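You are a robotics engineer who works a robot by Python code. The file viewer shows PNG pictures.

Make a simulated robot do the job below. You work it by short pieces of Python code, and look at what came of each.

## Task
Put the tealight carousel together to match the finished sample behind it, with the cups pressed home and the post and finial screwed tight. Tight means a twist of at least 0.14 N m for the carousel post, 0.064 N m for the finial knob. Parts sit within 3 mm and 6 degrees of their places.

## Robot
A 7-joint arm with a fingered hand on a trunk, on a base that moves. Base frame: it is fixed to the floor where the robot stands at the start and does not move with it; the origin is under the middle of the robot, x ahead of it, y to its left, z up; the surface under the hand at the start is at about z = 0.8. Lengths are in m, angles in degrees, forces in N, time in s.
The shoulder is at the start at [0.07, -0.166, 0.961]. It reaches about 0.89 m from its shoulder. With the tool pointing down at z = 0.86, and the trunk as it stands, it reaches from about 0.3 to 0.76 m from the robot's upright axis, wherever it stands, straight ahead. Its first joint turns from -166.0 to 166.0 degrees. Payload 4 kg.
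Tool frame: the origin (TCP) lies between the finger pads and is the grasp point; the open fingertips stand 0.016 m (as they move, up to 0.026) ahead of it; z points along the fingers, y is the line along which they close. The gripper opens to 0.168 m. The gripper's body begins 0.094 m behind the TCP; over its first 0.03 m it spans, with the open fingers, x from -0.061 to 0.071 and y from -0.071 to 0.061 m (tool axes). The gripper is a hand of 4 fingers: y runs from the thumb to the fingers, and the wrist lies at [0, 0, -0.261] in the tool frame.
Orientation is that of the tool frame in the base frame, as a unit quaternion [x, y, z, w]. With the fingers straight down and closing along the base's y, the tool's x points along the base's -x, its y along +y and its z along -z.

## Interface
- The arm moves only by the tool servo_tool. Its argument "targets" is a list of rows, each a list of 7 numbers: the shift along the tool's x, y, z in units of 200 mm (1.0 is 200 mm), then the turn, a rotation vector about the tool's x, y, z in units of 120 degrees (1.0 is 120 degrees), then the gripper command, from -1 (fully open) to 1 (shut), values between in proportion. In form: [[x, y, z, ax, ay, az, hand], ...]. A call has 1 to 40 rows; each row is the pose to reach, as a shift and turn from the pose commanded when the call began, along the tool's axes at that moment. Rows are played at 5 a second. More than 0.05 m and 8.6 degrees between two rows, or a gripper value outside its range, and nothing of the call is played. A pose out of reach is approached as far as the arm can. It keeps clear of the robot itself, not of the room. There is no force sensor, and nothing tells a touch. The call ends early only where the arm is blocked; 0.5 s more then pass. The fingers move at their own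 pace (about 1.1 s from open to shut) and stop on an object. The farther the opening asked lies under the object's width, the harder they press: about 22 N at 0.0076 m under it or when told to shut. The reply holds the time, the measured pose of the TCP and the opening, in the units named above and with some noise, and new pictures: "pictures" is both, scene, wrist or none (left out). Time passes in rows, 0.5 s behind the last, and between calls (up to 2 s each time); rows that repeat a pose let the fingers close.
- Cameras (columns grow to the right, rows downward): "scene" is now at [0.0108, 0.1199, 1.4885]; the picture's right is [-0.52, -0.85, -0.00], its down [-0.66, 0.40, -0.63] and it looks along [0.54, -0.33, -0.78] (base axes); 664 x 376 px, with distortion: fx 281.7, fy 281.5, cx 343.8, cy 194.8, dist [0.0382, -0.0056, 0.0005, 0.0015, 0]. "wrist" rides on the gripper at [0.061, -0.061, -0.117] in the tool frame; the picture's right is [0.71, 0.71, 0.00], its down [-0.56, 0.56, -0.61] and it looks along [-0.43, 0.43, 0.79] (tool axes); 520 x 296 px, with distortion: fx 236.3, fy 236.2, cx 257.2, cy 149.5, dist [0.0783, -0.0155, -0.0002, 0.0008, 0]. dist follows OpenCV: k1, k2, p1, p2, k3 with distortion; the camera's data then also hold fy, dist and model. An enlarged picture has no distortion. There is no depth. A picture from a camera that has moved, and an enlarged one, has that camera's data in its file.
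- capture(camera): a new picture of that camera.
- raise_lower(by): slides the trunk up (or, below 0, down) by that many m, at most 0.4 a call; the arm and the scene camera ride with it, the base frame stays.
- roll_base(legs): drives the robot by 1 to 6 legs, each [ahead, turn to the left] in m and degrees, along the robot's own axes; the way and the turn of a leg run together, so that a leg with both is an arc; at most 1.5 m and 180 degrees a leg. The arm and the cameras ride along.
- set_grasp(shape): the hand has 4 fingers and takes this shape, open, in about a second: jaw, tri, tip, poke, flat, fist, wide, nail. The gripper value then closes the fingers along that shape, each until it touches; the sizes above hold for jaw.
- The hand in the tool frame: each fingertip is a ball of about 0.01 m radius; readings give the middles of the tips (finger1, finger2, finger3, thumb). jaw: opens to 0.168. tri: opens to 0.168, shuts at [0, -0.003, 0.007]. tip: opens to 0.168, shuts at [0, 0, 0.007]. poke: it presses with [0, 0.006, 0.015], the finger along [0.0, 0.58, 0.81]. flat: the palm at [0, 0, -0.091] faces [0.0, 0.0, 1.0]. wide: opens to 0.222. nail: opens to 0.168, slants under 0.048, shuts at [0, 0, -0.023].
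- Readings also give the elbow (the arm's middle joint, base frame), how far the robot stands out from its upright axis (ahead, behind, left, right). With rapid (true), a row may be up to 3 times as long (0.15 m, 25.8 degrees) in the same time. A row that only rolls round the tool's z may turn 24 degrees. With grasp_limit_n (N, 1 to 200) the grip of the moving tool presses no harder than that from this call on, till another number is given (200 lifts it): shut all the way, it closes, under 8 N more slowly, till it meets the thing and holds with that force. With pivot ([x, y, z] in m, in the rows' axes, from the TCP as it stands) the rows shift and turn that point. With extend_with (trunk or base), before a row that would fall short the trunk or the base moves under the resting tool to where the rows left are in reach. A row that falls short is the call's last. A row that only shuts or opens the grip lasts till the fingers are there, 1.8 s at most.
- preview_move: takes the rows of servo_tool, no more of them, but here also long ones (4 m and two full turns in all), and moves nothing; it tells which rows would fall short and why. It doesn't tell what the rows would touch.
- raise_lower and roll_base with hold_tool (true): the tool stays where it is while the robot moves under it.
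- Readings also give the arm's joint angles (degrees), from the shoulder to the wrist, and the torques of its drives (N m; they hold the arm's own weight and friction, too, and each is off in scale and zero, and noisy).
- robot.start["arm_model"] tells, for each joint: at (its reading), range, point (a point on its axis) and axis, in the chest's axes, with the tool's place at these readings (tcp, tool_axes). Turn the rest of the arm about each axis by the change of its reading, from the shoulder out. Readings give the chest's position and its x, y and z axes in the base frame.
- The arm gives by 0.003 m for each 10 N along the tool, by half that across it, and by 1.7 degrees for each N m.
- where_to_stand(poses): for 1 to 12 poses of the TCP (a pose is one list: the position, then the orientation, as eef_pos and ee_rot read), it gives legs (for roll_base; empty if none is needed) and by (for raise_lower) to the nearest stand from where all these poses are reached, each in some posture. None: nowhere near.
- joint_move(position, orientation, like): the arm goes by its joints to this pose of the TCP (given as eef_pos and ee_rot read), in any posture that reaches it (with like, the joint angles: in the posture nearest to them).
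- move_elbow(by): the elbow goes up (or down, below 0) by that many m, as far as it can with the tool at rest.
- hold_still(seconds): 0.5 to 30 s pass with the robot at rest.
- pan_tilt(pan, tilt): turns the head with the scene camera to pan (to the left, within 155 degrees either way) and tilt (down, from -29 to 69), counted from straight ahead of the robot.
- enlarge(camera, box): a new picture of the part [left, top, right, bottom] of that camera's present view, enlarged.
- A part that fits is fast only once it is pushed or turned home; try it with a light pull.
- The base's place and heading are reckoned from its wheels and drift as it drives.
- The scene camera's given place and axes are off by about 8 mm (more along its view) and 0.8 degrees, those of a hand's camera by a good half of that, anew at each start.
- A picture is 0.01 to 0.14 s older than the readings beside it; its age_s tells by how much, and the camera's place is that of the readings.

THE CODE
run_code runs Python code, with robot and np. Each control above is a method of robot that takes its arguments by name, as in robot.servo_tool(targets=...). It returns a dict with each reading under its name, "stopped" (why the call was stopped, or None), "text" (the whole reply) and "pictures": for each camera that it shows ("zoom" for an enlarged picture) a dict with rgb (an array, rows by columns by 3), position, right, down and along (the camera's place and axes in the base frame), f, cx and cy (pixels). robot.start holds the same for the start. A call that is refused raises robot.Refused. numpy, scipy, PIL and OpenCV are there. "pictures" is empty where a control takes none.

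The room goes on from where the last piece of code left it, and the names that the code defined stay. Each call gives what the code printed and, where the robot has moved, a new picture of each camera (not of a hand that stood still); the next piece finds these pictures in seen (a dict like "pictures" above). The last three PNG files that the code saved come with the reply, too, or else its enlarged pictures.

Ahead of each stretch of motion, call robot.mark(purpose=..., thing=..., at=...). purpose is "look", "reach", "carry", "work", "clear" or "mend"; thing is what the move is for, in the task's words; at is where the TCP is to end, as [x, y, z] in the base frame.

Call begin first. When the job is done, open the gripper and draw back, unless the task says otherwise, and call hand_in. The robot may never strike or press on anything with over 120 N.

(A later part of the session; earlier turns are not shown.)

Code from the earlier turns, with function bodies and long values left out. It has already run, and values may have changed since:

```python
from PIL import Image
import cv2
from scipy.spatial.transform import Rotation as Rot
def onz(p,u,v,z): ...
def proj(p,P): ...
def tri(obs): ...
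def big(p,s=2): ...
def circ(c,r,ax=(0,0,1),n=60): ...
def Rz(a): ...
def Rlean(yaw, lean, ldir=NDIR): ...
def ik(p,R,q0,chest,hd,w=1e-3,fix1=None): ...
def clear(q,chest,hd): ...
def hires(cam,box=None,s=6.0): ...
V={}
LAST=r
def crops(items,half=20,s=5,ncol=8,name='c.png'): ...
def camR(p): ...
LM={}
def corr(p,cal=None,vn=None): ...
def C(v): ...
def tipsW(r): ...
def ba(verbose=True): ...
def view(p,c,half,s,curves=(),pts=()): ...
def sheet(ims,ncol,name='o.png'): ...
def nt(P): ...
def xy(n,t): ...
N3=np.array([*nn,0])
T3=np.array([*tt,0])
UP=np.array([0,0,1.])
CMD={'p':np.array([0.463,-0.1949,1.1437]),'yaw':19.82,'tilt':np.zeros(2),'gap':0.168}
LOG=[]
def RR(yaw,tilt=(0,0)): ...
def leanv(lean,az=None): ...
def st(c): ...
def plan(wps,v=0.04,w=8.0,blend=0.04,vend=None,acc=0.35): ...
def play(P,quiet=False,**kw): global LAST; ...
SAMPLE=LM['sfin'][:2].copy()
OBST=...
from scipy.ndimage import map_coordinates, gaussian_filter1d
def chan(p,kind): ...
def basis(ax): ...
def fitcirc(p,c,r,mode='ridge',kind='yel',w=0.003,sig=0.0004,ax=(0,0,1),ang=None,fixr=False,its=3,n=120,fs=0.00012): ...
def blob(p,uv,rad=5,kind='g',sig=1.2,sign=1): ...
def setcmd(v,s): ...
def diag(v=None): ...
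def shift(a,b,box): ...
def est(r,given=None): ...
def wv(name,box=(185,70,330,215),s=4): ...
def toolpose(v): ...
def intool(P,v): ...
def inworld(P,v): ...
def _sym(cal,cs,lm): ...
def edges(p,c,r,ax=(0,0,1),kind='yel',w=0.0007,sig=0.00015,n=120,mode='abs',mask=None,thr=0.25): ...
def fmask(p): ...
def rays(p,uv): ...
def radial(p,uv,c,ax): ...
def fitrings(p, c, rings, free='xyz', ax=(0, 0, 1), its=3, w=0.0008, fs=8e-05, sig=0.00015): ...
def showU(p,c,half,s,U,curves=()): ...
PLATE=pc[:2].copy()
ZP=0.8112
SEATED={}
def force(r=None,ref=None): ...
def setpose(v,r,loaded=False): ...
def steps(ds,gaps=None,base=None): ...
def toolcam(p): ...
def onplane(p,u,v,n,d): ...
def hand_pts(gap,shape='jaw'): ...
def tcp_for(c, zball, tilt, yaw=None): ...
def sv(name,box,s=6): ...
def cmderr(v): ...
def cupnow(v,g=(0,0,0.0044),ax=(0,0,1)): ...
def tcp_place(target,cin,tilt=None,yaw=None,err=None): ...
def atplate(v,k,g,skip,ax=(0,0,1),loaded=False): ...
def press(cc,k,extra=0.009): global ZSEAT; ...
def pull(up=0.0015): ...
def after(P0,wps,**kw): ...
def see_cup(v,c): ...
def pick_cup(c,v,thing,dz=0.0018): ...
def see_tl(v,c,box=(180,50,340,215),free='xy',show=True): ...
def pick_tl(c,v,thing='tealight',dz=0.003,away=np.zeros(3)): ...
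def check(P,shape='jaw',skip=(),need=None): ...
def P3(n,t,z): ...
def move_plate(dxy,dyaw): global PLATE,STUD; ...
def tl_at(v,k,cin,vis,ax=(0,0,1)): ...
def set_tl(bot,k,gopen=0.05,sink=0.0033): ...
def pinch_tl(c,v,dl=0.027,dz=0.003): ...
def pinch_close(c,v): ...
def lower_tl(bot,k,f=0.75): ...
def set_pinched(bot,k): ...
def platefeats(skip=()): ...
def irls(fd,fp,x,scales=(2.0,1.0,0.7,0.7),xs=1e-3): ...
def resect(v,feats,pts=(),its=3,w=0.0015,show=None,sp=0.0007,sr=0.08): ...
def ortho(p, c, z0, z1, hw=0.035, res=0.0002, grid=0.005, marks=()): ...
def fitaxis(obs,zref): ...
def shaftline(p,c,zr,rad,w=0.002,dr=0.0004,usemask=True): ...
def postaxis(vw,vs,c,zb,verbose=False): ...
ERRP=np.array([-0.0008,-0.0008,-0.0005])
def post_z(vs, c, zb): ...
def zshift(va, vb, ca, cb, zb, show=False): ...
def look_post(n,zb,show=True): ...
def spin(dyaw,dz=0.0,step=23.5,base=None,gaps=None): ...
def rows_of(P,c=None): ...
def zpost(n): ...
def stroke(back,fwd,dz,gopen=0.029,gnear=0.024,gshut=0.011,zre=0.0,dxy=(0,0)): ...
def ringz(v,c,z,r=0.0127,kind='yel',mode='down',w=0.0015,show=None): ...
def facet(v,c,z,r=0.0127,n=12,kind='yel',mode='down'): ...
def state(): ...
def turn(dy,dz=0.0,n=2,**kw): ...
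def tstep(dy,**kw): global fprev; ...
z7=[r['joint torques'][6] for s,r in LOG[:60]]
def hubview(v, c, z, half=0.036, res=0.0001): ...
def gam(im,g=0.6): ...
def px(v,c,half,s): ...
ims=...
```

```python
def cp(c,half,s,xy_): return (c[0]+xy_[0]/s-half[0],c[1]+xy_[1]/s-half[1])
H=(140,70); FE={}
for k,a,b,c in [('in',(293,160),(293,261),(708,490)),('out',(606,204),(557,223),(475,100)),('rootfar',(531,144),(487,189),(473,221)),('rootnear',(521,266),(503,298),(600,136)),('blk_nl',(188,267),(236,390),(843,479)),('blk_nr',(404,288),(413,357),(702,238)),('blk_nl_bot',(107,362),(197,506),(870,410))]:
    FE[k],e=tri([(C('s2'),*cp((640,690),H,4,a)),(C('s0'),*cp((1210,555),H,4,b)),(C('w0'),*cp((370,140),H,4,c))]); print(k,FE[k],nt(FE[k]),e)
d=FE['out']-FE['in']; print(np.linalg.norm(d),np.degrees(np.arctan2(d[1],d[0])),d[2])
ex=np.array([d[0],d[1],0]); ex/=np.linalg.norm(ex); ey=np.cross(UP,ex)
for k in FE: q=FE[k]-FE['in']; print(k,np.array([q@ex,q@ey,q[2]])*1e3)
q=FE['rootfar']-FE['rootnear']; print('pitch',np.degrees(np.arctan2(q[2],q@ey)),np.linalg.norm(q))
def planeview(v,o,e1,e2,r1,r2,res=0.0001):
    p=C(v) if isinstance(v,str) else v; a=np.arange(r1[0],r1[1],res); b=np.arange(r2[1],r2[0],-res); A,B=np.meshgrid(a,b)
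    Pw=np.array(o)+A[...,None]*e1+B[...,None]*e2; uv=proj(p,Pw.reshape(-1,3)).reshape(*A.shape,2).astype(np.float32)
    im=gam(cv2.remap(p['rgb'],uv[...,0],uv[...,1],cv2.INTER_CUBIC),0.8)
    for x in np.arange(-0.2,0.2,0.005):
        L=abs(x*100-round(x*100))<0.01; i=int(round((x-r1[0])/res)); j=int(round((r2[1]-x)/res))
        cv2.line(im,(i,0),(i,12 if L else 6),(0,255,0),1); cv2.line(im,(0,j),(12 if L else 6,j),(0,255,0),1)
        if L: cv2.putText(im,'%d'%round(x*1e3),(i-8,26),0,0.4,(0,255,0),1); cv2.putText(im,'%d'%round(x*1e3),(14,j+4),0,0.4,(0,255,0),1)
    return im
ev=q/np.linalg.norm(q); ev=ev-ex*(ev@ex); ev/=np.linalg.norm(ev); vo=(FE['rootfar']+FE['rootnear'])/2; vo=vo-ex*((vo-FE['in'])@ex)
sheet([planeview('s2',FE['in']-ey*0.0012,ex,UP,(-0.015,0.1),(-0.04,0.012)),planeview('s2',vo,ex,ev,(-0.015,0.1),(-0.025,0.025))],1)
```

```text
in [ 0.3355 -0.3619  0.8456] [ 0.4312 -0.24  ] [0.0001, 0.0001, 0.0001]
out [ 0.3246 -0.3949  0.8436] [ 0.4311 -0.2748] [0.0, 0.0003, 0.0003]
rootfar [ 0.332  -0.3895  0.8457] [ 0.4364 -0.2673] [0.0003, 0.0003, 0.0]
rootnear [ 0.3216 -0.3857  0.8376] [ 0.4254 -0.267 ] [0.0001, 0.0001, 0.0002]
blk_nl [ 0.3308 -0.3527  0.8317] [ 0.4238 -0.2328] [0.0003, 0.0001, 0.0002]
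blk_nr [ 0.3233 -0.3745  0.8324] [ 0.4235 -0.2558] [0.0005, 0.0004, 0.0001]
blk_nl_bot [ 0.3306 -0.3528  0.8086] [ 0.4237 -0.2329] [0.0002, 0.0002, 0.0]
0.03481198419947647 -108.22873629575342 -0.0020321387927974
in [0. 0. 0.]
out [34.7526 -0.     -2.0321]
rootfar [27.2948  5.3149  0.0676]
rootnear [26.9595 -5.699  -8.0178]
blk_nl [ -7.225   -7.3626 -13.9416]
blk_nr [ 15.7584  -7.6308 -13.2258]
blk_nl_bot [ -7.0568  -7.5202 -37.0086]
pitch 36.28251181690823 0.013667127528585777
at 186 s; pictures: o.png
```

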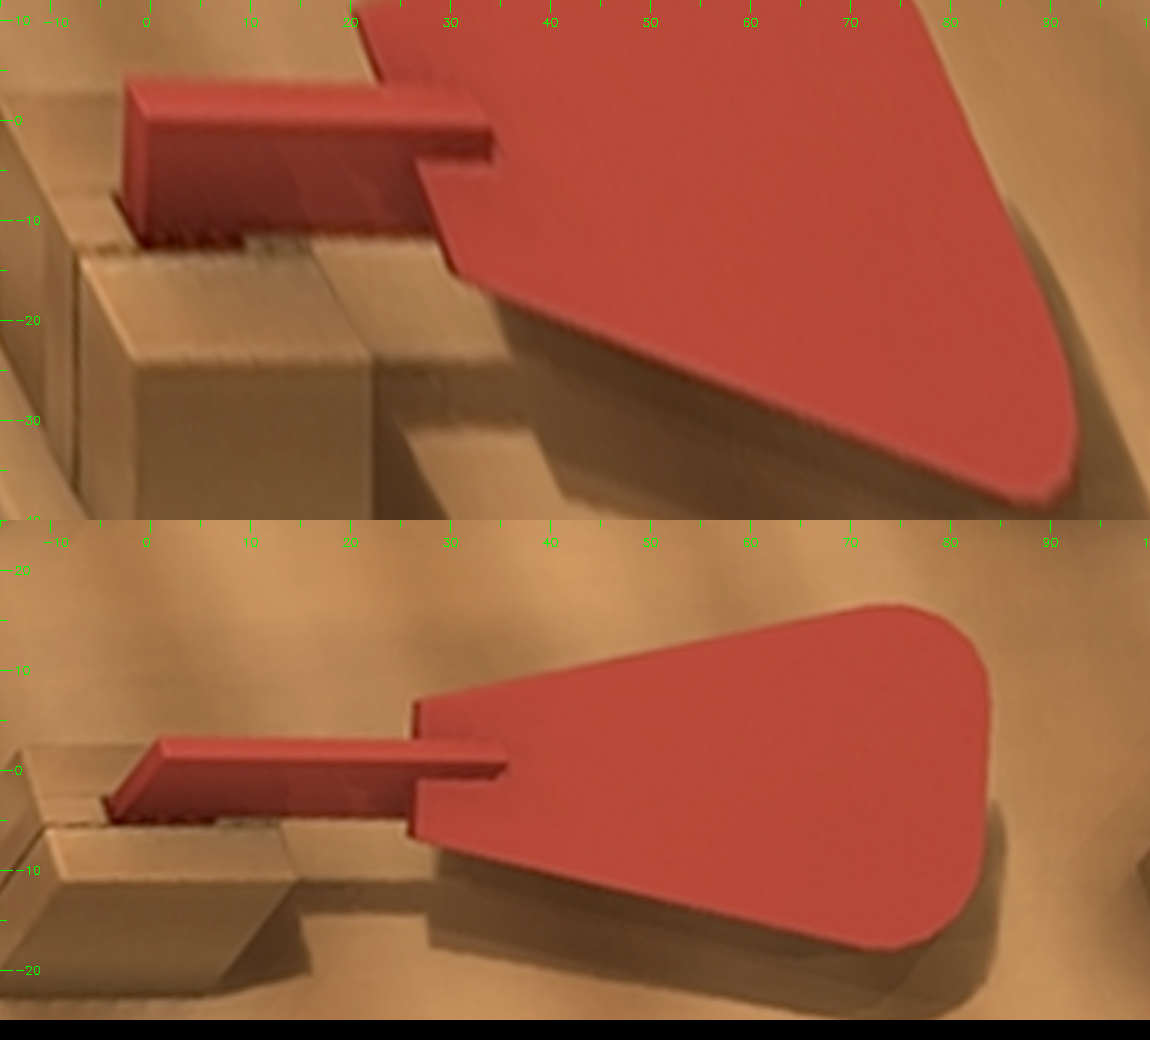

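```python
BL={}
for k,uv in dict(a1=(573,661),a2=(546,543),a3=(519,437),a4=(492,340),b1=(864,689),b2=(821,570),b3=(781,461),b4=(745,362)).items():
    P_=onz(C('s2'),*uv,0.845); BL[k]=P_; print(k,P_,nt(P_))
sheet([planeview('s2',BL[k]-N3*0.00125,-T3,UP,(-0.012,0.05),(-0.026,0.01)) for k in BL],2)
a=tri([(C('w1'),*cp((600,200),(330,290),2,(548,474))),(C('s1'),876,323)]); print(a)
a=tri([(C('w1'),*cp((600,200),(330,290),2,(872,1034))),(C('s1'),811,459)]); print('front white outer',a)
a=tri([(C('w1'),*cp((600,200),(330,290),2,(1183,1004))),(C('s1'),737,401)]); print(a)
sheet([px('s1',(830,380),(170,110),4)],1,'a.png')
```

```text
a1 [ 0.3354 -0.362   0.845 ] [ 0.4311 -0.2401]
a2 [ 0.3948 -0.3828  0.845 ] [ 0.4941 -0.2415]
a3 [ 0.4538 -0.4021  0.845 ] [ 0.5561 -0.2415]
a4 [ 0.5132 -0.4202  0.845 ] [ 0.6182 -0.2403]
b1 [ 0.2977 -0.4815  0.845 ] [ 0.4324 -0.3654]
b2 [ 0.3564 -0.501   0.845 ] [ 0.4942 -0.3658]
b3 [ 0.4156 -0.5204  0.845 ] [ 0.5565 -0.3659]
b4 [ 0.4746 -0.5399  0.845 ] [ 0.6186 -0.3661]
(array([ 0.4896, -0.2389,  0.9739]), [0.0011, 0.0011])
front white outer (array([ 0.461 , -0.1785,  0.967 ]), [0.0307, 0.0307])
(array([ 0.4502, -0.1565,  0.9857]), [0.0003, 0.0003])
at 186 s; pictures: o.png, a.png
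```

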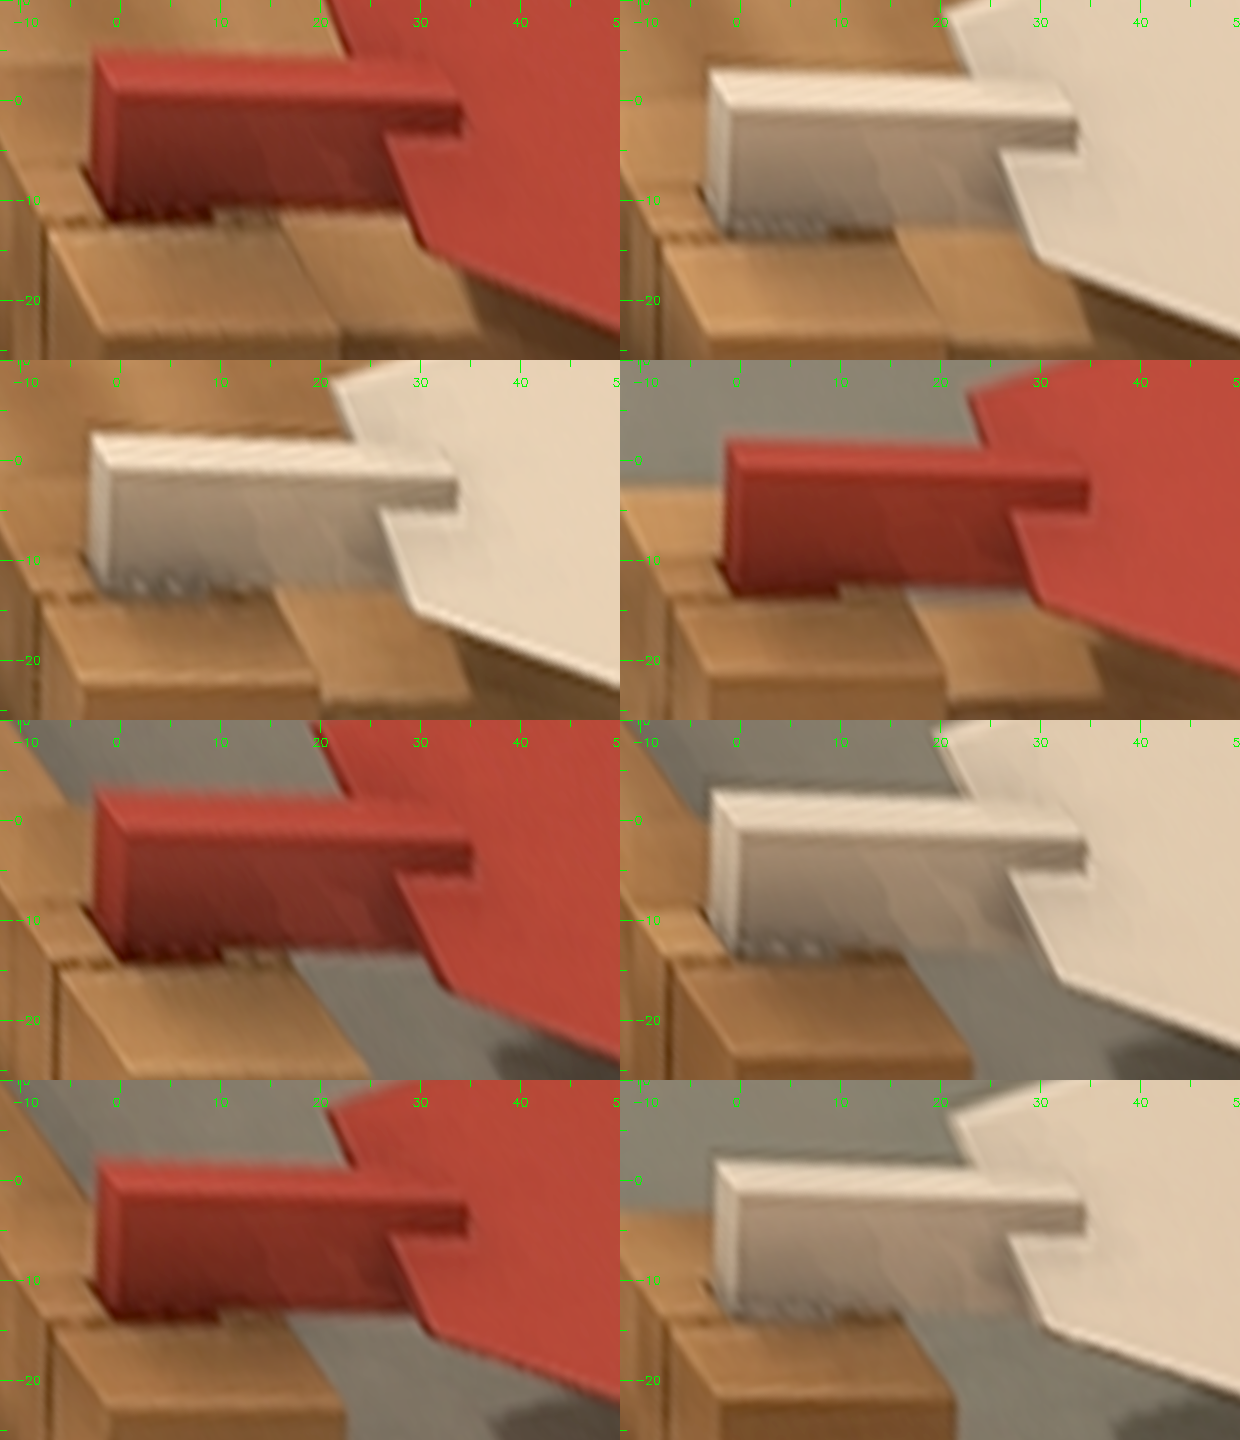

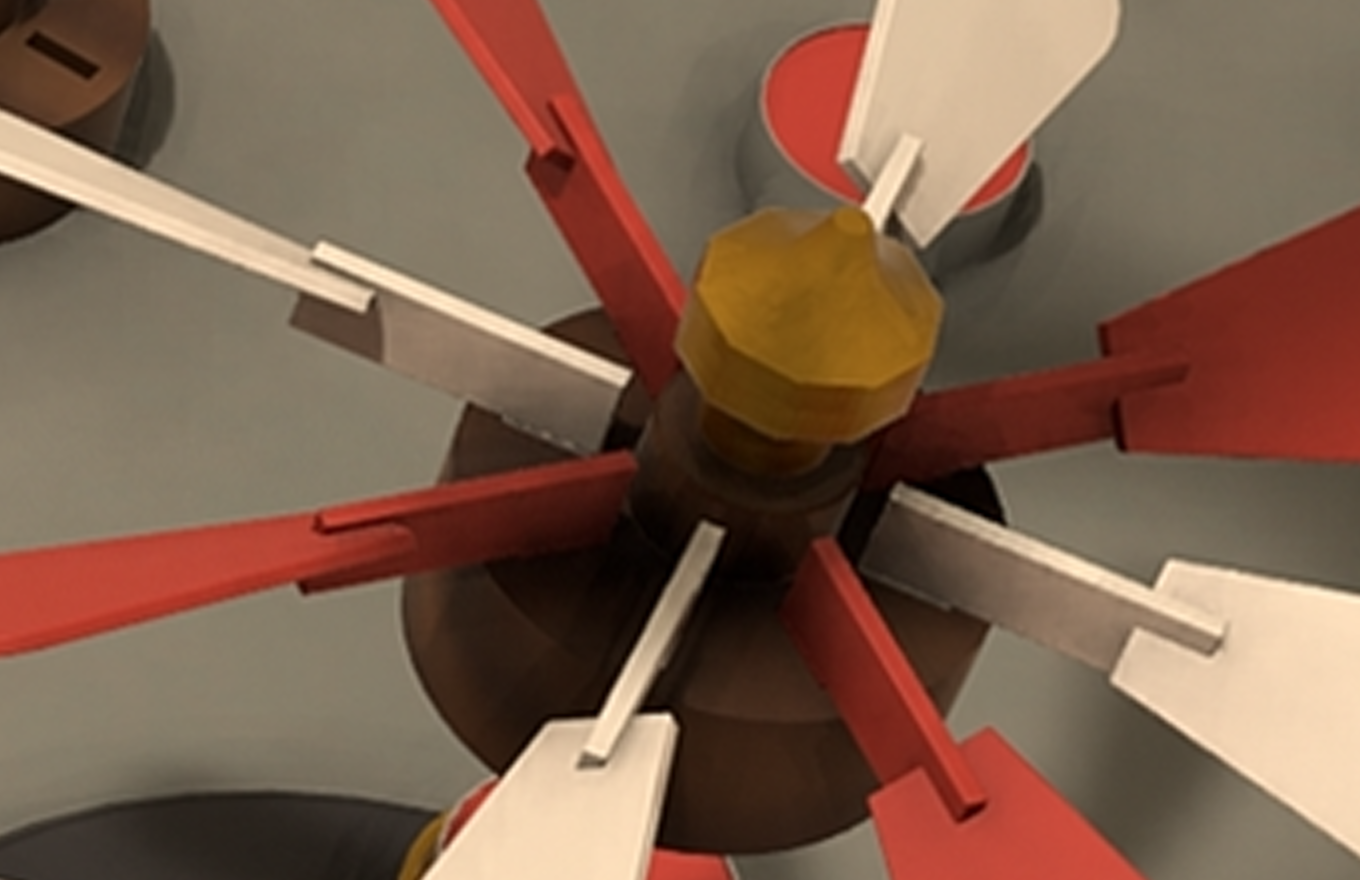

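```python
OBST['post']=(np.array(PLATE),0.009,0.8,0.998)
p=robot.capture(camera='scene')['pictures']['scene']
Image.fromarray(cv2.resize(p['rgb'],None,fx=2.5,fy=2.5,interpolation=cv2.INTER_CUBIC)).save('a.png')
print(proj(p,[LM['hub'],[*PLATE,0.95],[*SAMPLE,0.98]]))
sv('s70',(250,90,470,260),4)
ims=[gam(view('s70',LM['hub'],(130,100),3),0.8),gam(view('s70',[0.4513,-0.2064,0.98],(260,200),2),0.8)]
sheet(ims,2,'b.png')
```

```text
[[409.6326 173.2989]
 [342.0849 195.8725]
 [442.1484 195.6323]]
at 186 s; pictures: a.png
```

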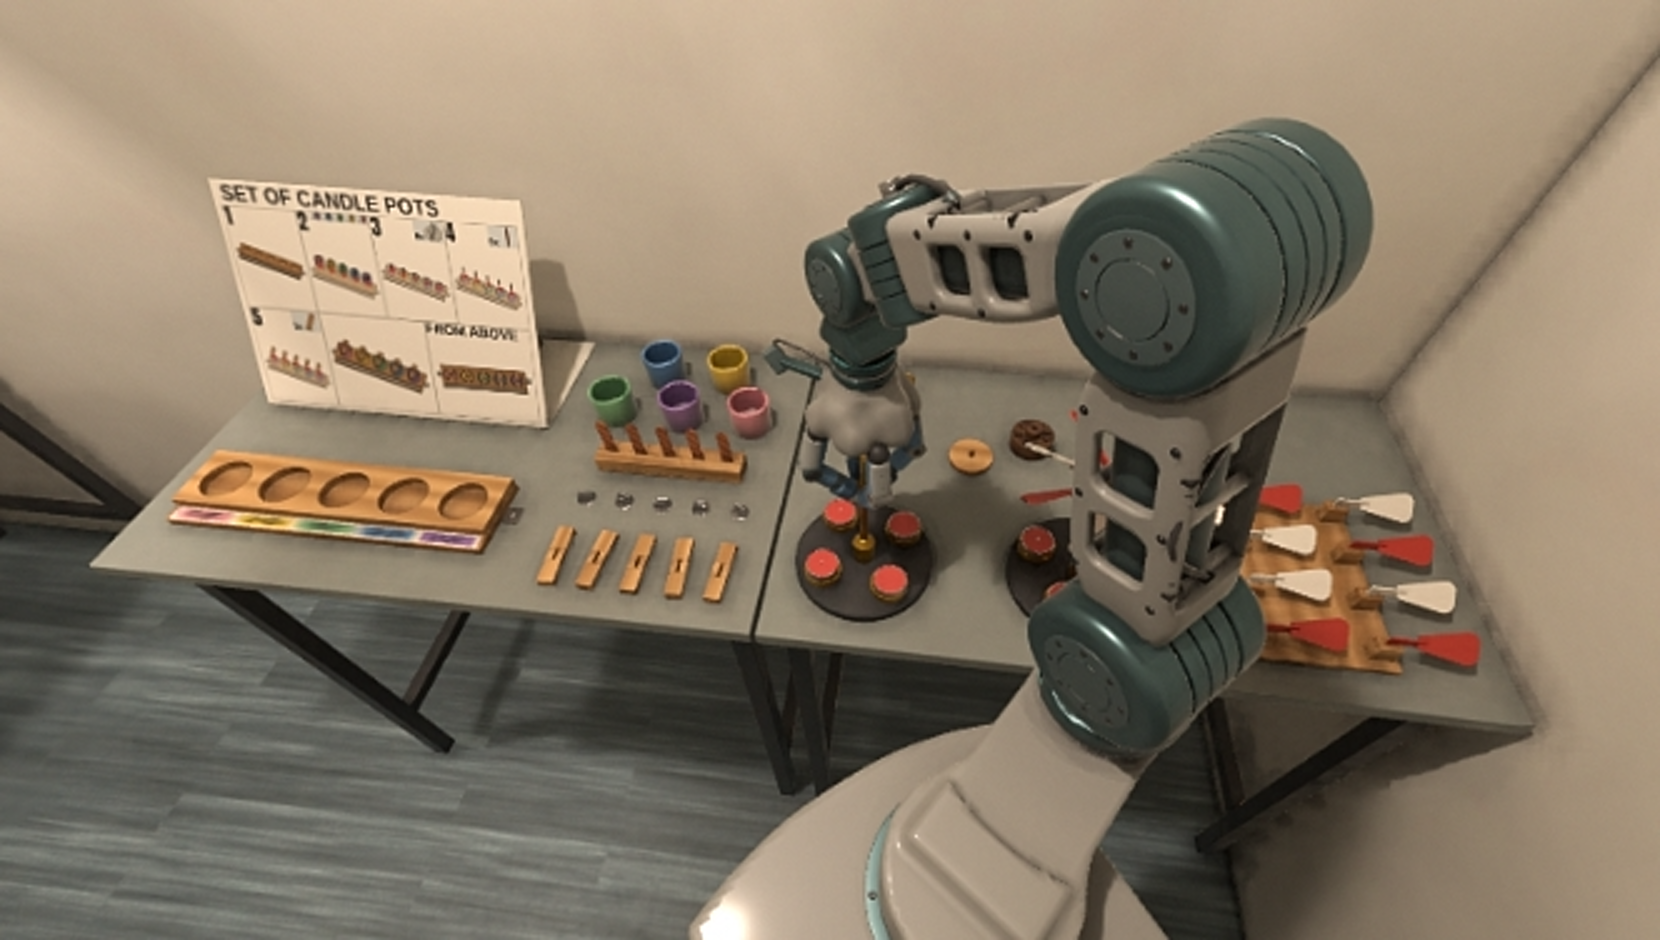

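```python
ims=[gam(view('w0',[0.4513,-0.2064,0.98],(420,330),1),0.8),gam(view('w1',[0.4513,-0.2064,0.98],(420,330),1),0.8)]
sheet(ims,2,'a.png')
ims=[gam(view('s1',[0.4513,-0.2064,0.96],(400,330),1),0.8),gam(view('s2',BL['b2']+[0.03,0.02,0],(450,330),1),0.8)]
sheet(ims,2,'b.png')
print([(k,V[k]['rgb'].shape) for k in('w0','w1','s1','s2','s0')])
```

```text
[('w0', (1105, 958, 3)), ('w1', (936, 1117, 3)), ('s1', (793, 1165, 3)), ('s2', (903, 1240, 3)), ('s0', (872, 1673, 3))]
at 186 s; pictures: a.png, b.png
```

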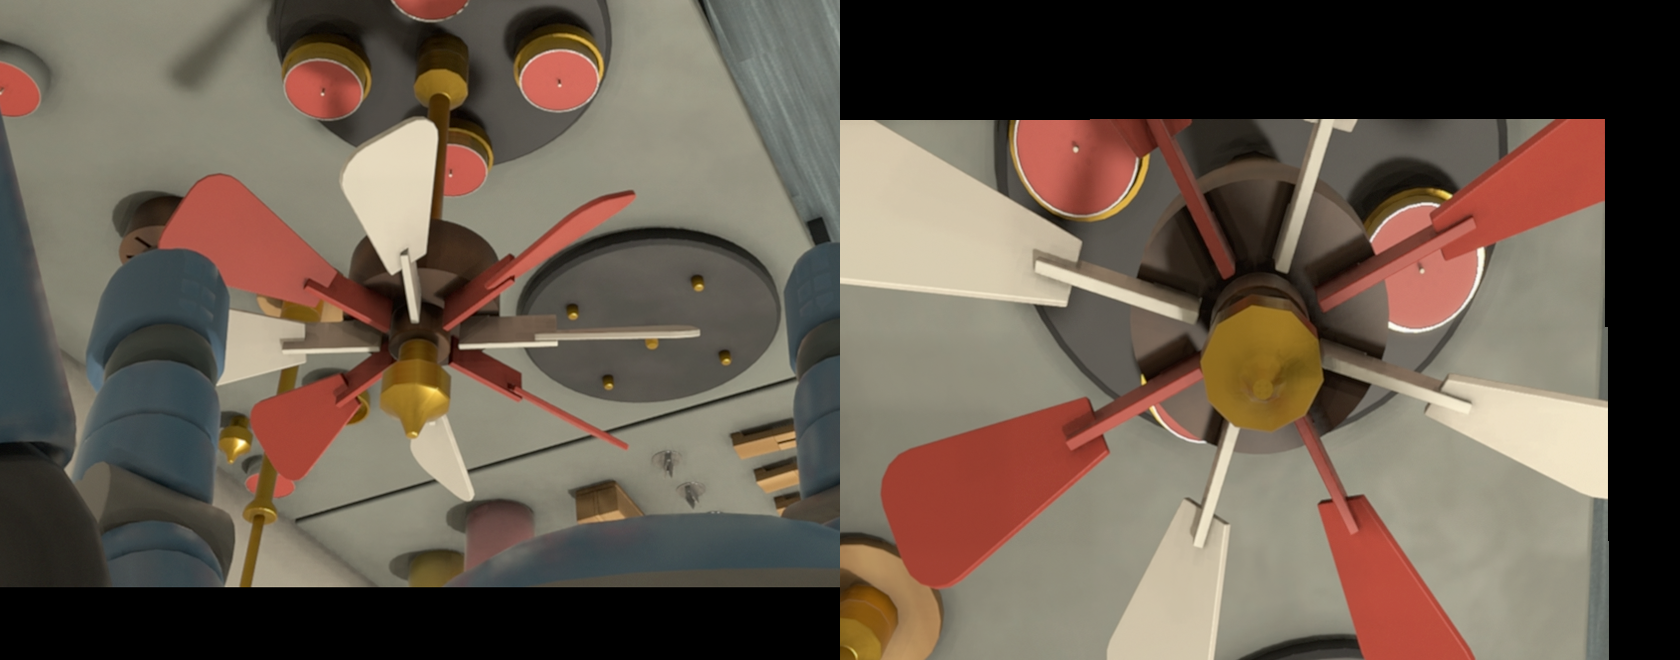

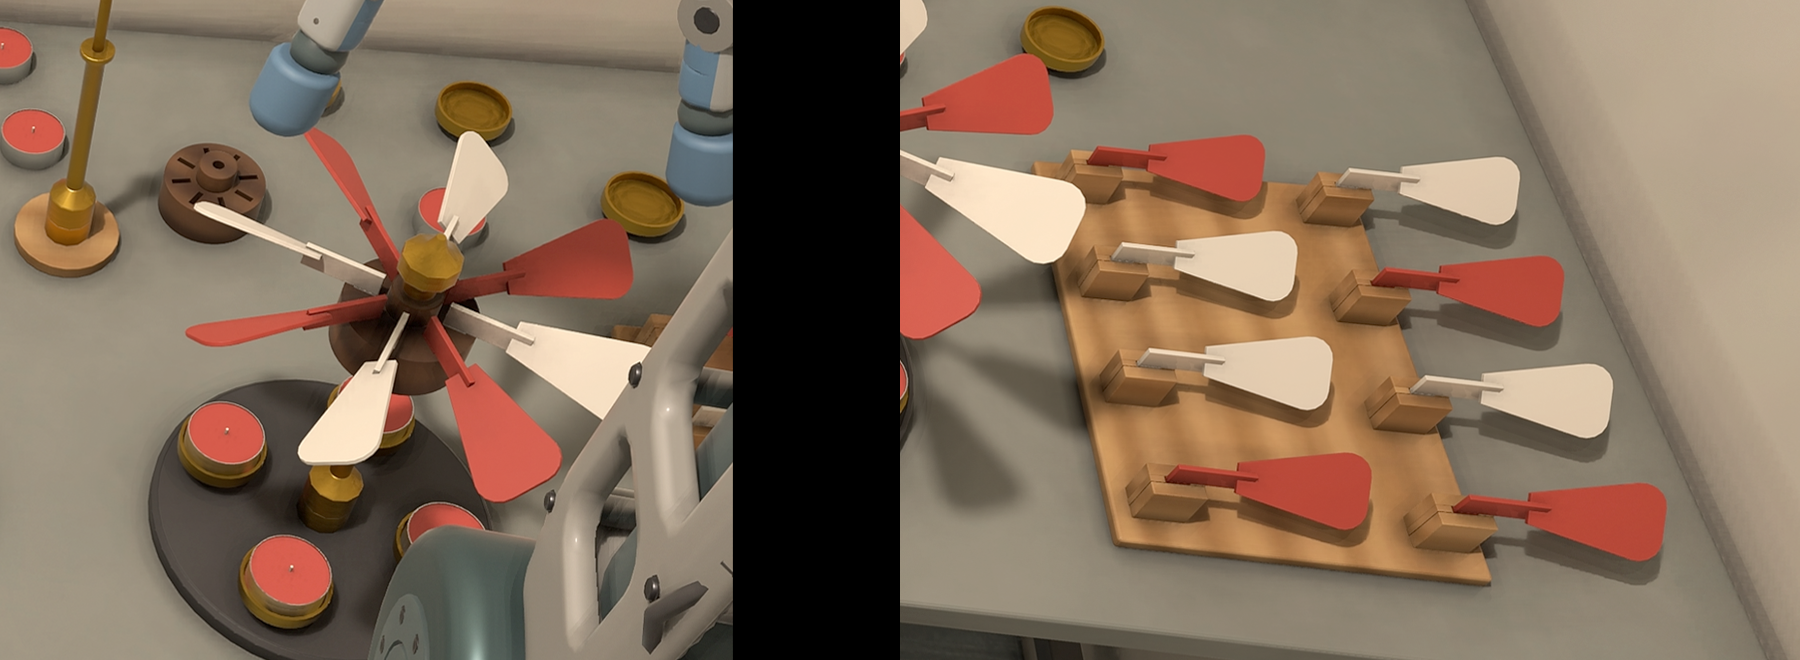

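```python
print(PLATE,SEATED)
wv('w70',(120,20,400,296),3)
sv('s70',(300,150,390,260),6)
a=gam(C('w70')['rgb'],0.7); b=gam(view('s70',[*PLATE,0.9],(200,300),1.3),0.8)
sheet([a,b],2,'a.png')
```

```text
[0.5257 0.0404] {'p1': array([0.5794, 0.0595, 0.8289]), 'p2': array([ 0.5447, -0.0133,  0.8289]), 'p3': array([0.472 , 0.0215, 0.8289]), 'p4': array([0.5068, 0.0941, 0.8289])}
at 186 s; pictures: a.png
```

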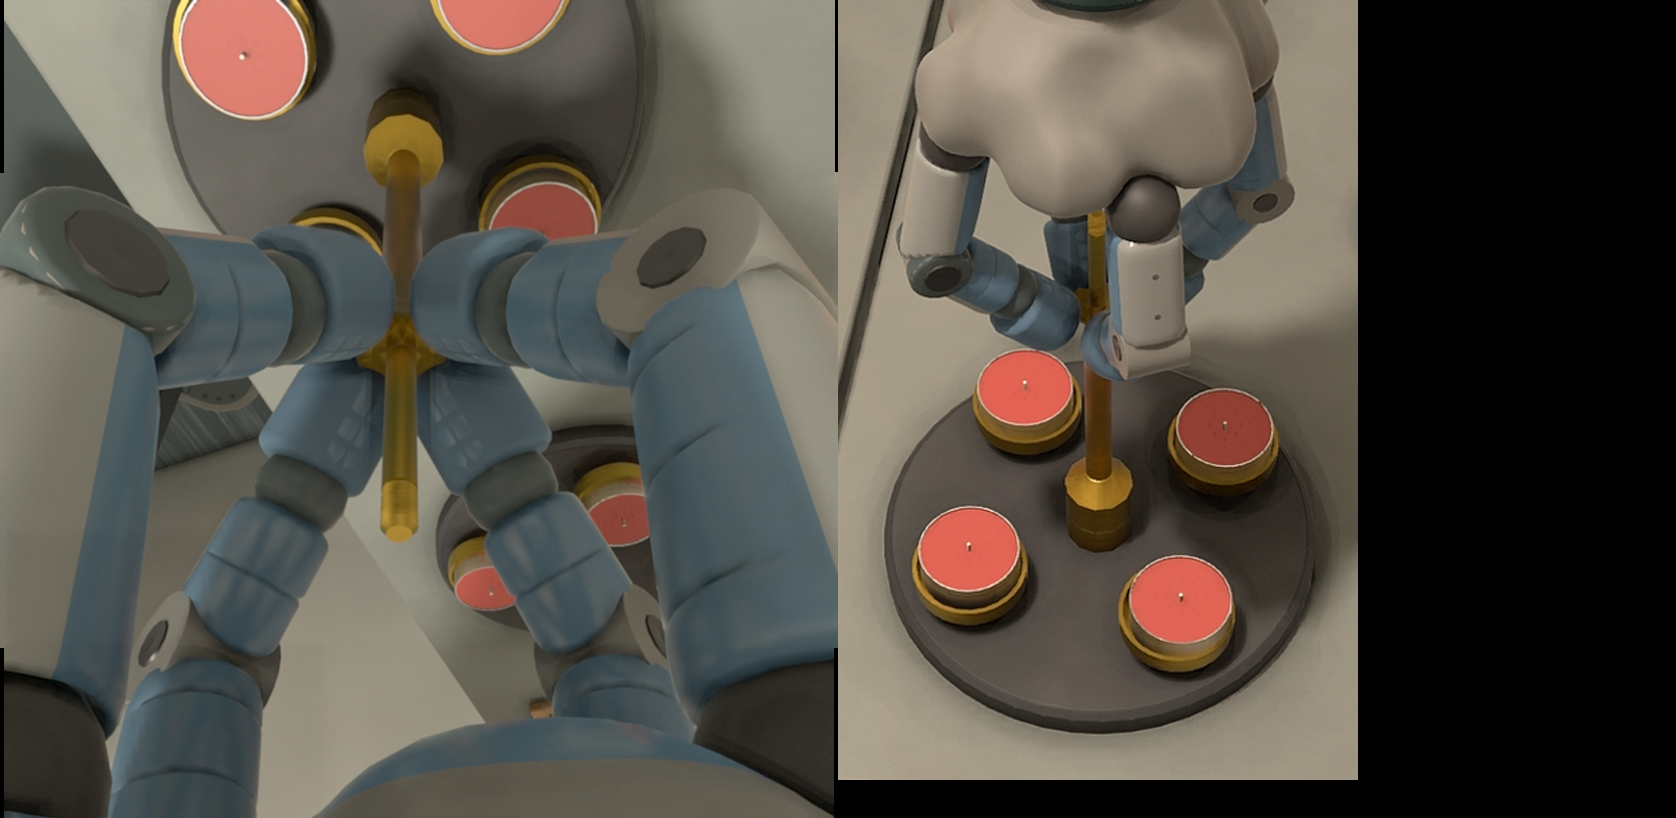

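```python
FP=[([*PLATE,ZP],0.0813,'gray','down')]+[(SEATED[j],0.0218,'yel','down') for j in SEATED]
p=resect('w70',FP,w=0.002,its=3,sp=0.0015); ps=resect('s70',FP,w=0.001,its=2,sp=0.001,sr=0.03)
x=postaxis('w70','s70',PLATE,0.8112,verbose=True)
print('top',x[:2]+x[2:]*0.186-PLATE,'cmderr',cmderr('w70'))
sheet([ortho(v,PLATE,0.93,1.005,hw=0.015,res=0.0001) for v in('w70','s70')]+[ortho(v,PLATE,0.805,0.88,hw=0.02,res=0.0001) for v in('w70','s70')],4,'a.png')
```

```text
resect w70 [ 0.61  0.15 -0.79] [-0.06  0.   -0.08] inl 145 of 148 [25, 26, 37, 17, 43]
resect s70 [ 0.46 -0.24 -0.92] [0.   0.   0.01] inl 256 of 282 [87, 49, 50, 49, 47]
[-0.2  -1.1  -0.15 -0.15 -0.3  -0.3  -0.85 -0.75 -0.25]
[-1.05 -0.35 -0.3  -0.3  -0.9  -0.25]
[ 0.1  -0.15 -0.15 -0.35 -0.1  -0.1 ]
[0.05 0.05 0.05 0.15 0.05 0.1 ]
[-0.2  -0.15  0.15  0.15 -0.  ]
[0.25 0.15 0.2  0.2  0.2  0.2 ]
axis at z 0.8112 [0.526  0.0407] tilt deg [-0.14 -0.04] n [9, 6, 6, 6, 5, 6] rms mm 0.05
top [-0.0002  0.0001] cmderr [-0.0008 -0.0012 -0.0017]
at 186 s; pictures: a.png
```

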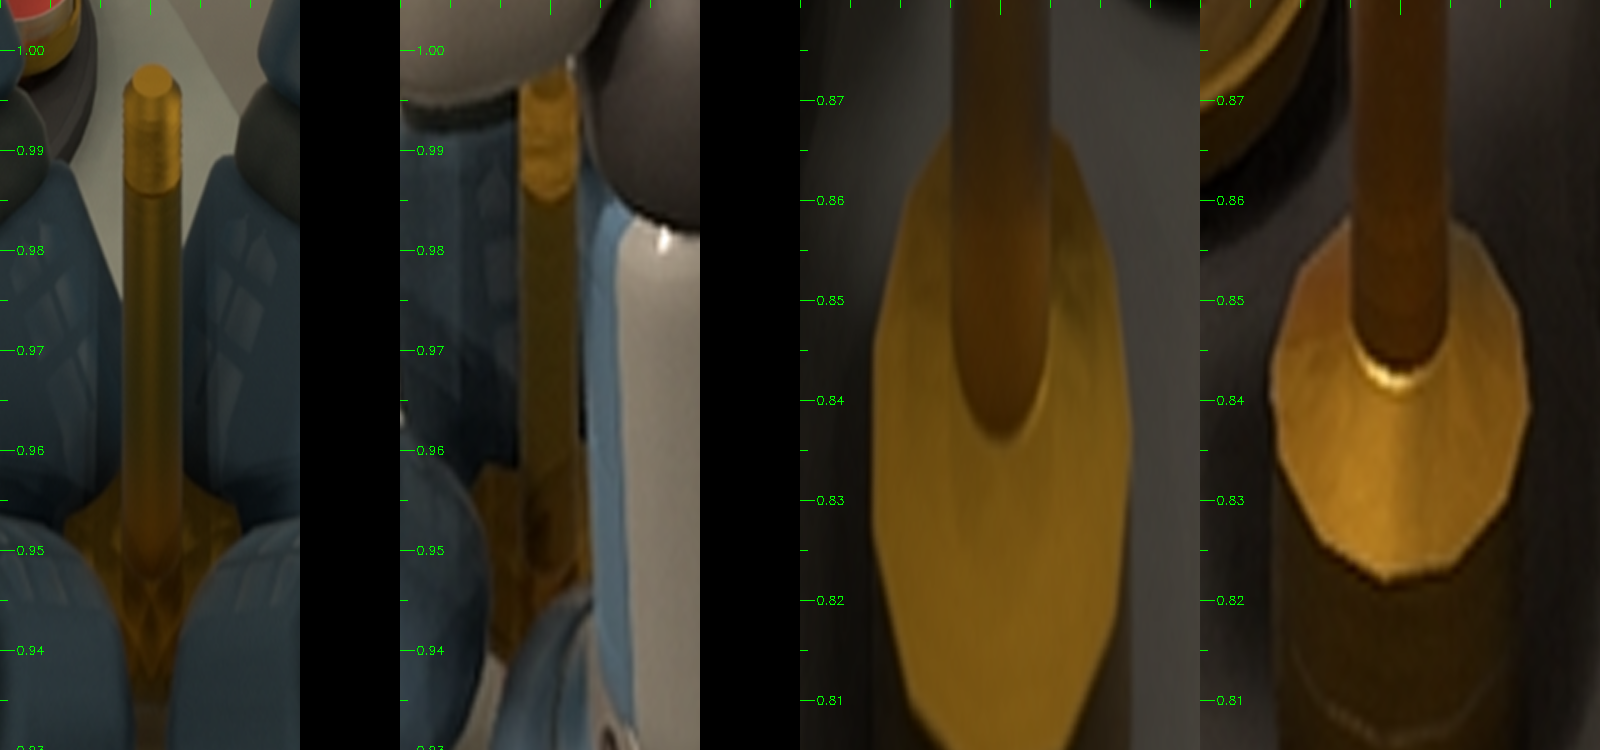

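```python
HUB0=LM['hub'].copy()
P0=steps([[0,0,0]],[0.03])
P1=after(P0,[dict(d=[0,0,0.085],gap=0.04,blend=0.025,v=0.03)],v=0.03)
hov=np.array([HUB0[0],HUB0[1],0.866])-ERRP
P=after(P0,[dict(d=[0,0,0.095],gap=0.04,blend=0.025,v=0.03),dict(p=[hov[0]+0.005,hov[1]+0.02,0.99],yaw=-156,tilt=(0,0),gap=0.076,blend=0.08),dict(p=hov)],v=0.04)
check(P,skip=('post',)); check(P[:8],skip=()); 
H=[(np.linalg.norm(s[:2]-CMD['p'][:2]).round(4),s[2].round(4),s[6].round(3)) for s in P[:9]]; print(H)
k=int(np.argmax(P[:,2]>1.0))
robot.mark(purpose='clear',thing='carousel post',at=[float(x) for x in P[k][:3]])
print(k,len(P))
```

```text
rows 16 {'sample': (0.0305, 10), 'stand': (0.0324, 15), 'hub': (0.0191, 15)}
rows 8 {'post': (-0.0059, 0)}
[(np.float64(0.0), np.float64(0.9559), np.float64(0.03)), (np.float64(0.0), np.float64(0.9689), np.float64(0.031)), (np.float64(0.0), np.float64(0.9919), np.float64(0.034)), (np.float64(0.0), np.float64(1.0207), np.float64(0.037)), (np.float64(0.0125), np.float64(1.0462), np.float64(0.041)), (np.float64(0.0499), np.float64(1.0403), np.float64(0.046)), (np.float64(0.0874), np.float64(1.0323), np.float64(0.051)), (np.float64(0.125), np.float64(1.0243), np.float64(0.056)), (np.float64(0.1625), np.float64(1.0164), np.float64(0.06))]
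3 16
at 186 s; pictures: none, as the robot has not moved
```

```python
P=after(steps([[0,0,0]],[0.03]),[dict(d=[0,0,0.07],gap=0.04)],v=0.03)
robot.mark(purpose='clear',thing='carousel post',at=[float(x) for x in P[-1][:3]])
play(P,quiet=True)
P=plan([dict(p=[hov[0]+0.005,hov[1]+0.02,1.02],yaw=-156,tilt=(0,0),gap=0.076,blend=0.1),dict(p=hov)],v=0.04)
check(P,need=0.008)
robot.mark(purpose='reach',thing='hub',at=[float(x) for x in hov])
play(P)
wv('w71',(170,30,345,200),4); diag('w71')
sheet([gam(C('w71')['rgb'],0.6),gam(hubview('w71',HUB0,0.8235),0.6)],2,'a.png')
```

```text
rows 12 {'stand': (0.0324, 11), 'hub': (0.0191, 11), 'post': (0.0113, 1)}
t 190.6 rows 12 cmd [ 0.6695 -0.2245  0.8665] -156.0 err mm [-0.  -0.9  0. ] deg [0.22 0.05 0.01] gap 0.0749 stopped None
  q [79.0, -44.2, 43.2, 81.7, -0.1, 55.1, 51.2] tau [0.09, -0.22, -13.53, -8.37, 0.06, -0.02, 0.06] chest z 1.096
  tips [[0.0469, 0.0003, 0.0064], [0.0005, 0.0464, 0.006], [-0.0464, 0.0007, 0.0073], [0.0002, -0.0466, 0.0074]]
fk-cmd [ 1.6 -0.7  1. ] read-cmd [-0.  -0.9  0. ] cam-cmd [-1.1  0.1  0. ] [-0.01  0.02  0.05]
at 191 s; pictures: scene, wrist, a.png
```

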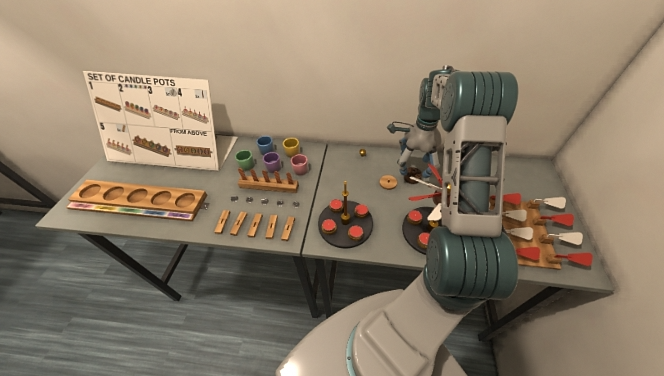

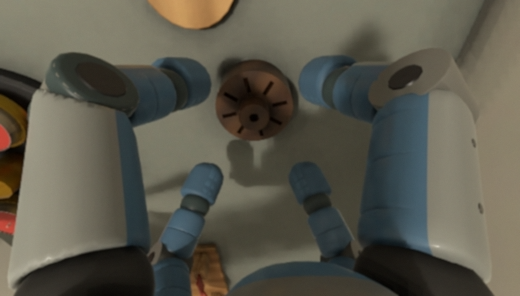

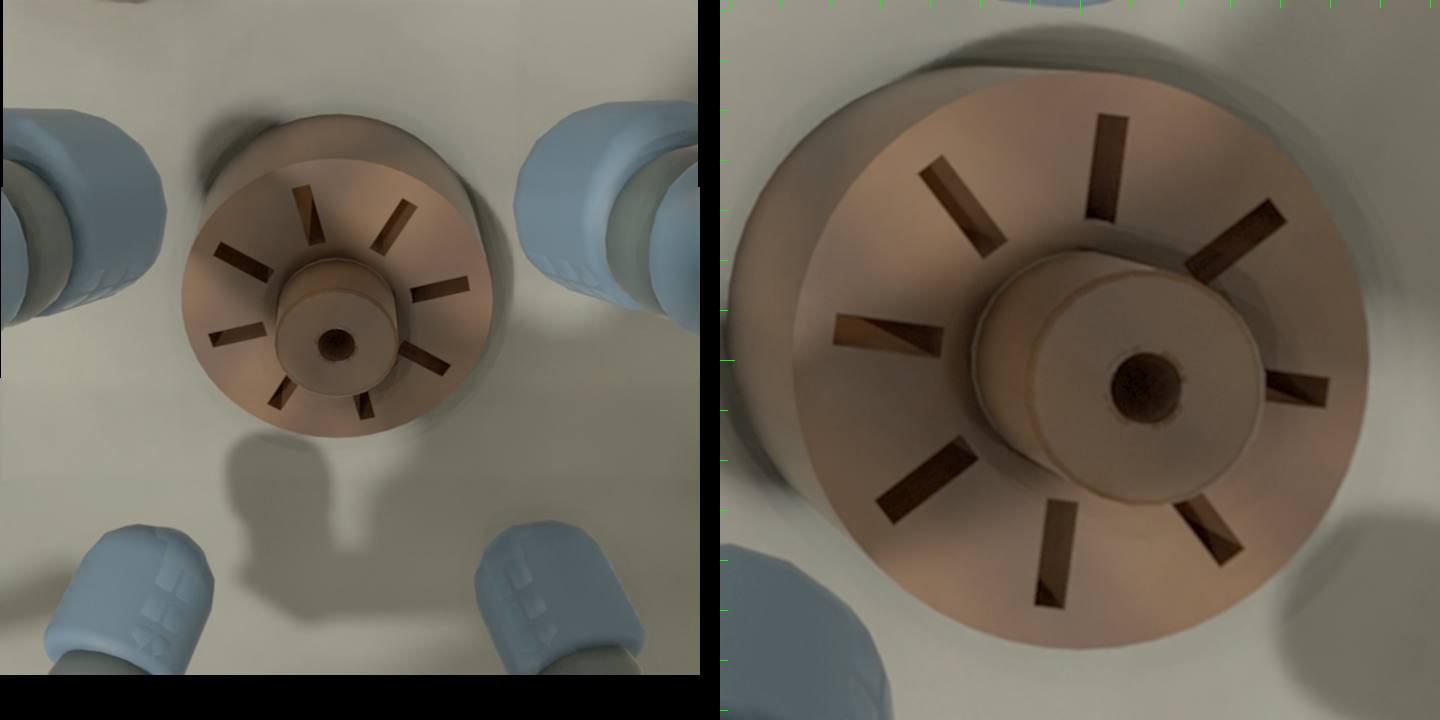

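```python
def medges(p,X,N,T,pol,im,w=0.0008,sig=0.00012,mask=None):
    # X points, N outward search direction, T along the edge; pol +1: brighter along N, -1: darker, 0: either (colour)
    st_=0.00003; ds=np.arange(-w-3*sig,w+3*sig,st_); pr=0; n=len(X)
    Pw=X[:,None,:]+ds[None,:,None]*N[:,None,:]
    ims=im if im.ndim==3 else im[...,None]
    for o in(-0.0004,0,0.0004):
        uv=proj(p,(Pw+o*T[:,None,:]).reshape(-1,3))
        pr=pr+np.stack([map_coordinates(ims[...,k],[uv[:,1],uv[:,0]],order=1,mode='nearest') for k in range(ims.shape[2])],-1).reshape(n,len(ds),-1)/3
    uv=proj(p,Pw.reshape(-1,3)).reshape(n,len(ds),2)
    ok=(uv.min((1,2))>2)&(uv[...,0].max(1)<im.shape[1]-3)&(uv[...,1].max(1)<im.shape[0]-3)
    if mask is not None: ok&=map_coordinates(mask,[uv[...,1].ravel(),uv[...,0].ravel()],order=0,mode='nearest').reshape(n,-1).max(1)==0
    g=gaussian_filter1d(pr,sig/st_,order=1,axis=1); pol=np.broadcast_to(pol,(n,))
    g=np.where(pol[:,None]==0,np.linalg.norm(g,axis=2),g.mean(2)*pol[:,None]); g=np.where(np.abs(ds)[None]<=w,g,-1e9); i=g.argmax(1)
    ok&=np.abs(ds[i])<w-0.00005
    return uv[np.arange(n),i],g[np.arange(n),i],ok,ds[i]
def eres(p,uv,X,T):
    a=proj(p,X); b=proj(p,X+T*0.001); d=b-a; d/=np.linalg.norm(d,axis=1)[:,None]
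    return ((uv-a)[:,0]*d[:,1]-(uv-a)[:,1]*d[:,0])*((X-p['position'])@p['along'])/p['f']
def logim(p): return np.log(cv2.GaussianBlur(p['rgb'].astype(np.float32),(0,0),0.7)+12)
HG=dict(R=0.0288,w=0.00145,r0=0.0141,r1=0.0247,hb=0.012,rh=0.0034)
def hubmodel(G=None,slots=range(8)):
    G=G or HG; X=[];N=[];T=[];pol=[];tag=[]
    for k in slots:
        a=np.radians(45*k); e=np.array([np.cos(a),np.sin(a),0]); f=np.cross(UP,e)
        for r in np.linspace(0.0155,0.0235,7):
            for s in(-1,1): X.append(e*r+f*s*G['w']); N.append(f*s); T.append(e); pol.append(1); tag.append(k)
        for o in(-0.0005,0.0005):
            for s,r in((-1,G['r0']),(1,G['r1'])): X.append(e*r+f*o); N.append(e*s); T.append(f); pol.append(1); tag.append(k)
    for a in np.linspace(0,2*np.pi,72,endpoint=False):
        e=np.array([np.cos(a),np.sin(a),0]); X.append(e*G['R']); N.append(e); T.append(np.cross(UP,e)); pol.append(0); tag.append(8)
    for a in np.linspace(0,2*np.pi,20,endpoint=False):
        e=np.array([np.cos(a),np.sin(a),0]); X.append(e*G['rh']+UP*G['hb']); N.append(e); T.append(np.cross(UP,e)); pol.append(1); tag.append(9)
    return [np.array(v) for v in(X,N,T,pol,tag)]
def hubR(x): return Rot.from_rotvec([x[4],x[5],0])*Rot.from_rotvec([0,0,x[3]])
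def hidden_cyl(o,X,c,r,z0,z1):
    u=np.linspace(0.002,0.25,120); Pw=X[:,None,:]+u[None,:,None]*(o-X)[:,None,:]
    return ((np.linalg.norm(Pw[...,:2]-c[:2],axis=2)<r)&(Pw[...,2]>z0)&(Pw[...,2]<z1)).any(1)
def fithub(v,x,sig=(3e-3,3e-3,3e-3,0.2,0.002,0.002),hole=True,geo=False,slots=range(8),mask=None,ws=(0.0012,0.0006,0.0005),occ=None):
    p=C(v) if isinstance(v,str) else v; im=logim(p); m=fmask(p) if mask is None else mask; x0=np.array(x,float); x=x0.copy(); G=dict(HG); ks=list(G)
    for w in ws:
        X,N,T,pol,tag=hubmodel(G,slots); R=hubR(x); Xw=R.apply(X)+x[:3]
        uv,g,ok,ds=medges(p,Xw,R.apply(N),R.apply(T),pol,im,w,mask=m)
        ok&=~(hidden_cyl(p['position'],Xw,x[:3],0.0122,x[2]+0.0005,x[2]+0.0125)&(tag<9))
        if not hole: ok&=(tag<9)&~hidden_cyl(p['position'],Xw,x[:3],0.004,x[2],x[2]+0.024)
        if occ is not None: ok&=~occ(p['position'],Xw)
        ok&=g>0.25*np.percentile(g[ok],60)
        def fd(y):
            Gy=dict(zip(ks,np.array([HG[k] for k in ks])+y[6:])) if geo else G
            X,N,T,_,_=hubmodel(Gy,slots) if geo else fithub.M; R=hubR(y)
            return eres(p,uv[ok],R.apply(X[ok])+y[:3],R.apply(T[ok]))/0.00012
        fithub.M=(X,N,T,pol,tag)
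        y=irls(fd,lambda y:np.concatenate([(y[:6]-x0)/sig,y[6:]/0.001]),np.concatenate([x,[G[k]-HG[k] for k in ks]]) if geo else x)
        x=y[:6]
        if geo: G=dict(zip(ks,np.array([HG[k] for k in ks])+y[6:]))
    r=fd(y); fithub.U=uv[ok][np.abs(r)<2]; fithub.G=G
    print('hub',x[:3].round(5),'ang',np.degrees(x[3]).round(2),'tilt',np.degrees(x[4:]).round(2),'inl',len(fithub.U),'of',ok.sum(),'slotpts',(ok&(tag<8)).sum(),'rms mm',(np.median(np.abs(r))*0.12).round(3))
    return x
hx=fithub('w71',[HUB0[0],HUB0[1],0.8235,np.radians(-6.7),0,0],sig=(3e-3,3e-3,1e-4,0.2,0.002,0.002),geo=True); print({k:round(v*1e3,2) for k,v in fithub.G.items()})
p=C('w71'); sheet([gam(showU(p,hx[:3],170,2.5,fithub.U),0.6)],1,'a.png'); print(intool(hx[:3],'w71'),cmderr('w71'))
```

```text
hub [ 0.6687 -0.2254  0.8235] ang -7.44 tilt [ 0.05 -0.07] inl 204 of 205 slotpts 123 rms mm 0.021
{'R': np.float64(28.87), 'w': np.float64(1.52), 'r0': np.float64(14.09), 'r1': np.float64(24.8), 'hb': np.float64(12.09), 'rh': np.float64(3.25)}
[-0.0011 -0.0003  0.0435] [ 0.0003 -0.0008  0.0005]
at 191 s; pictures: a.png
```

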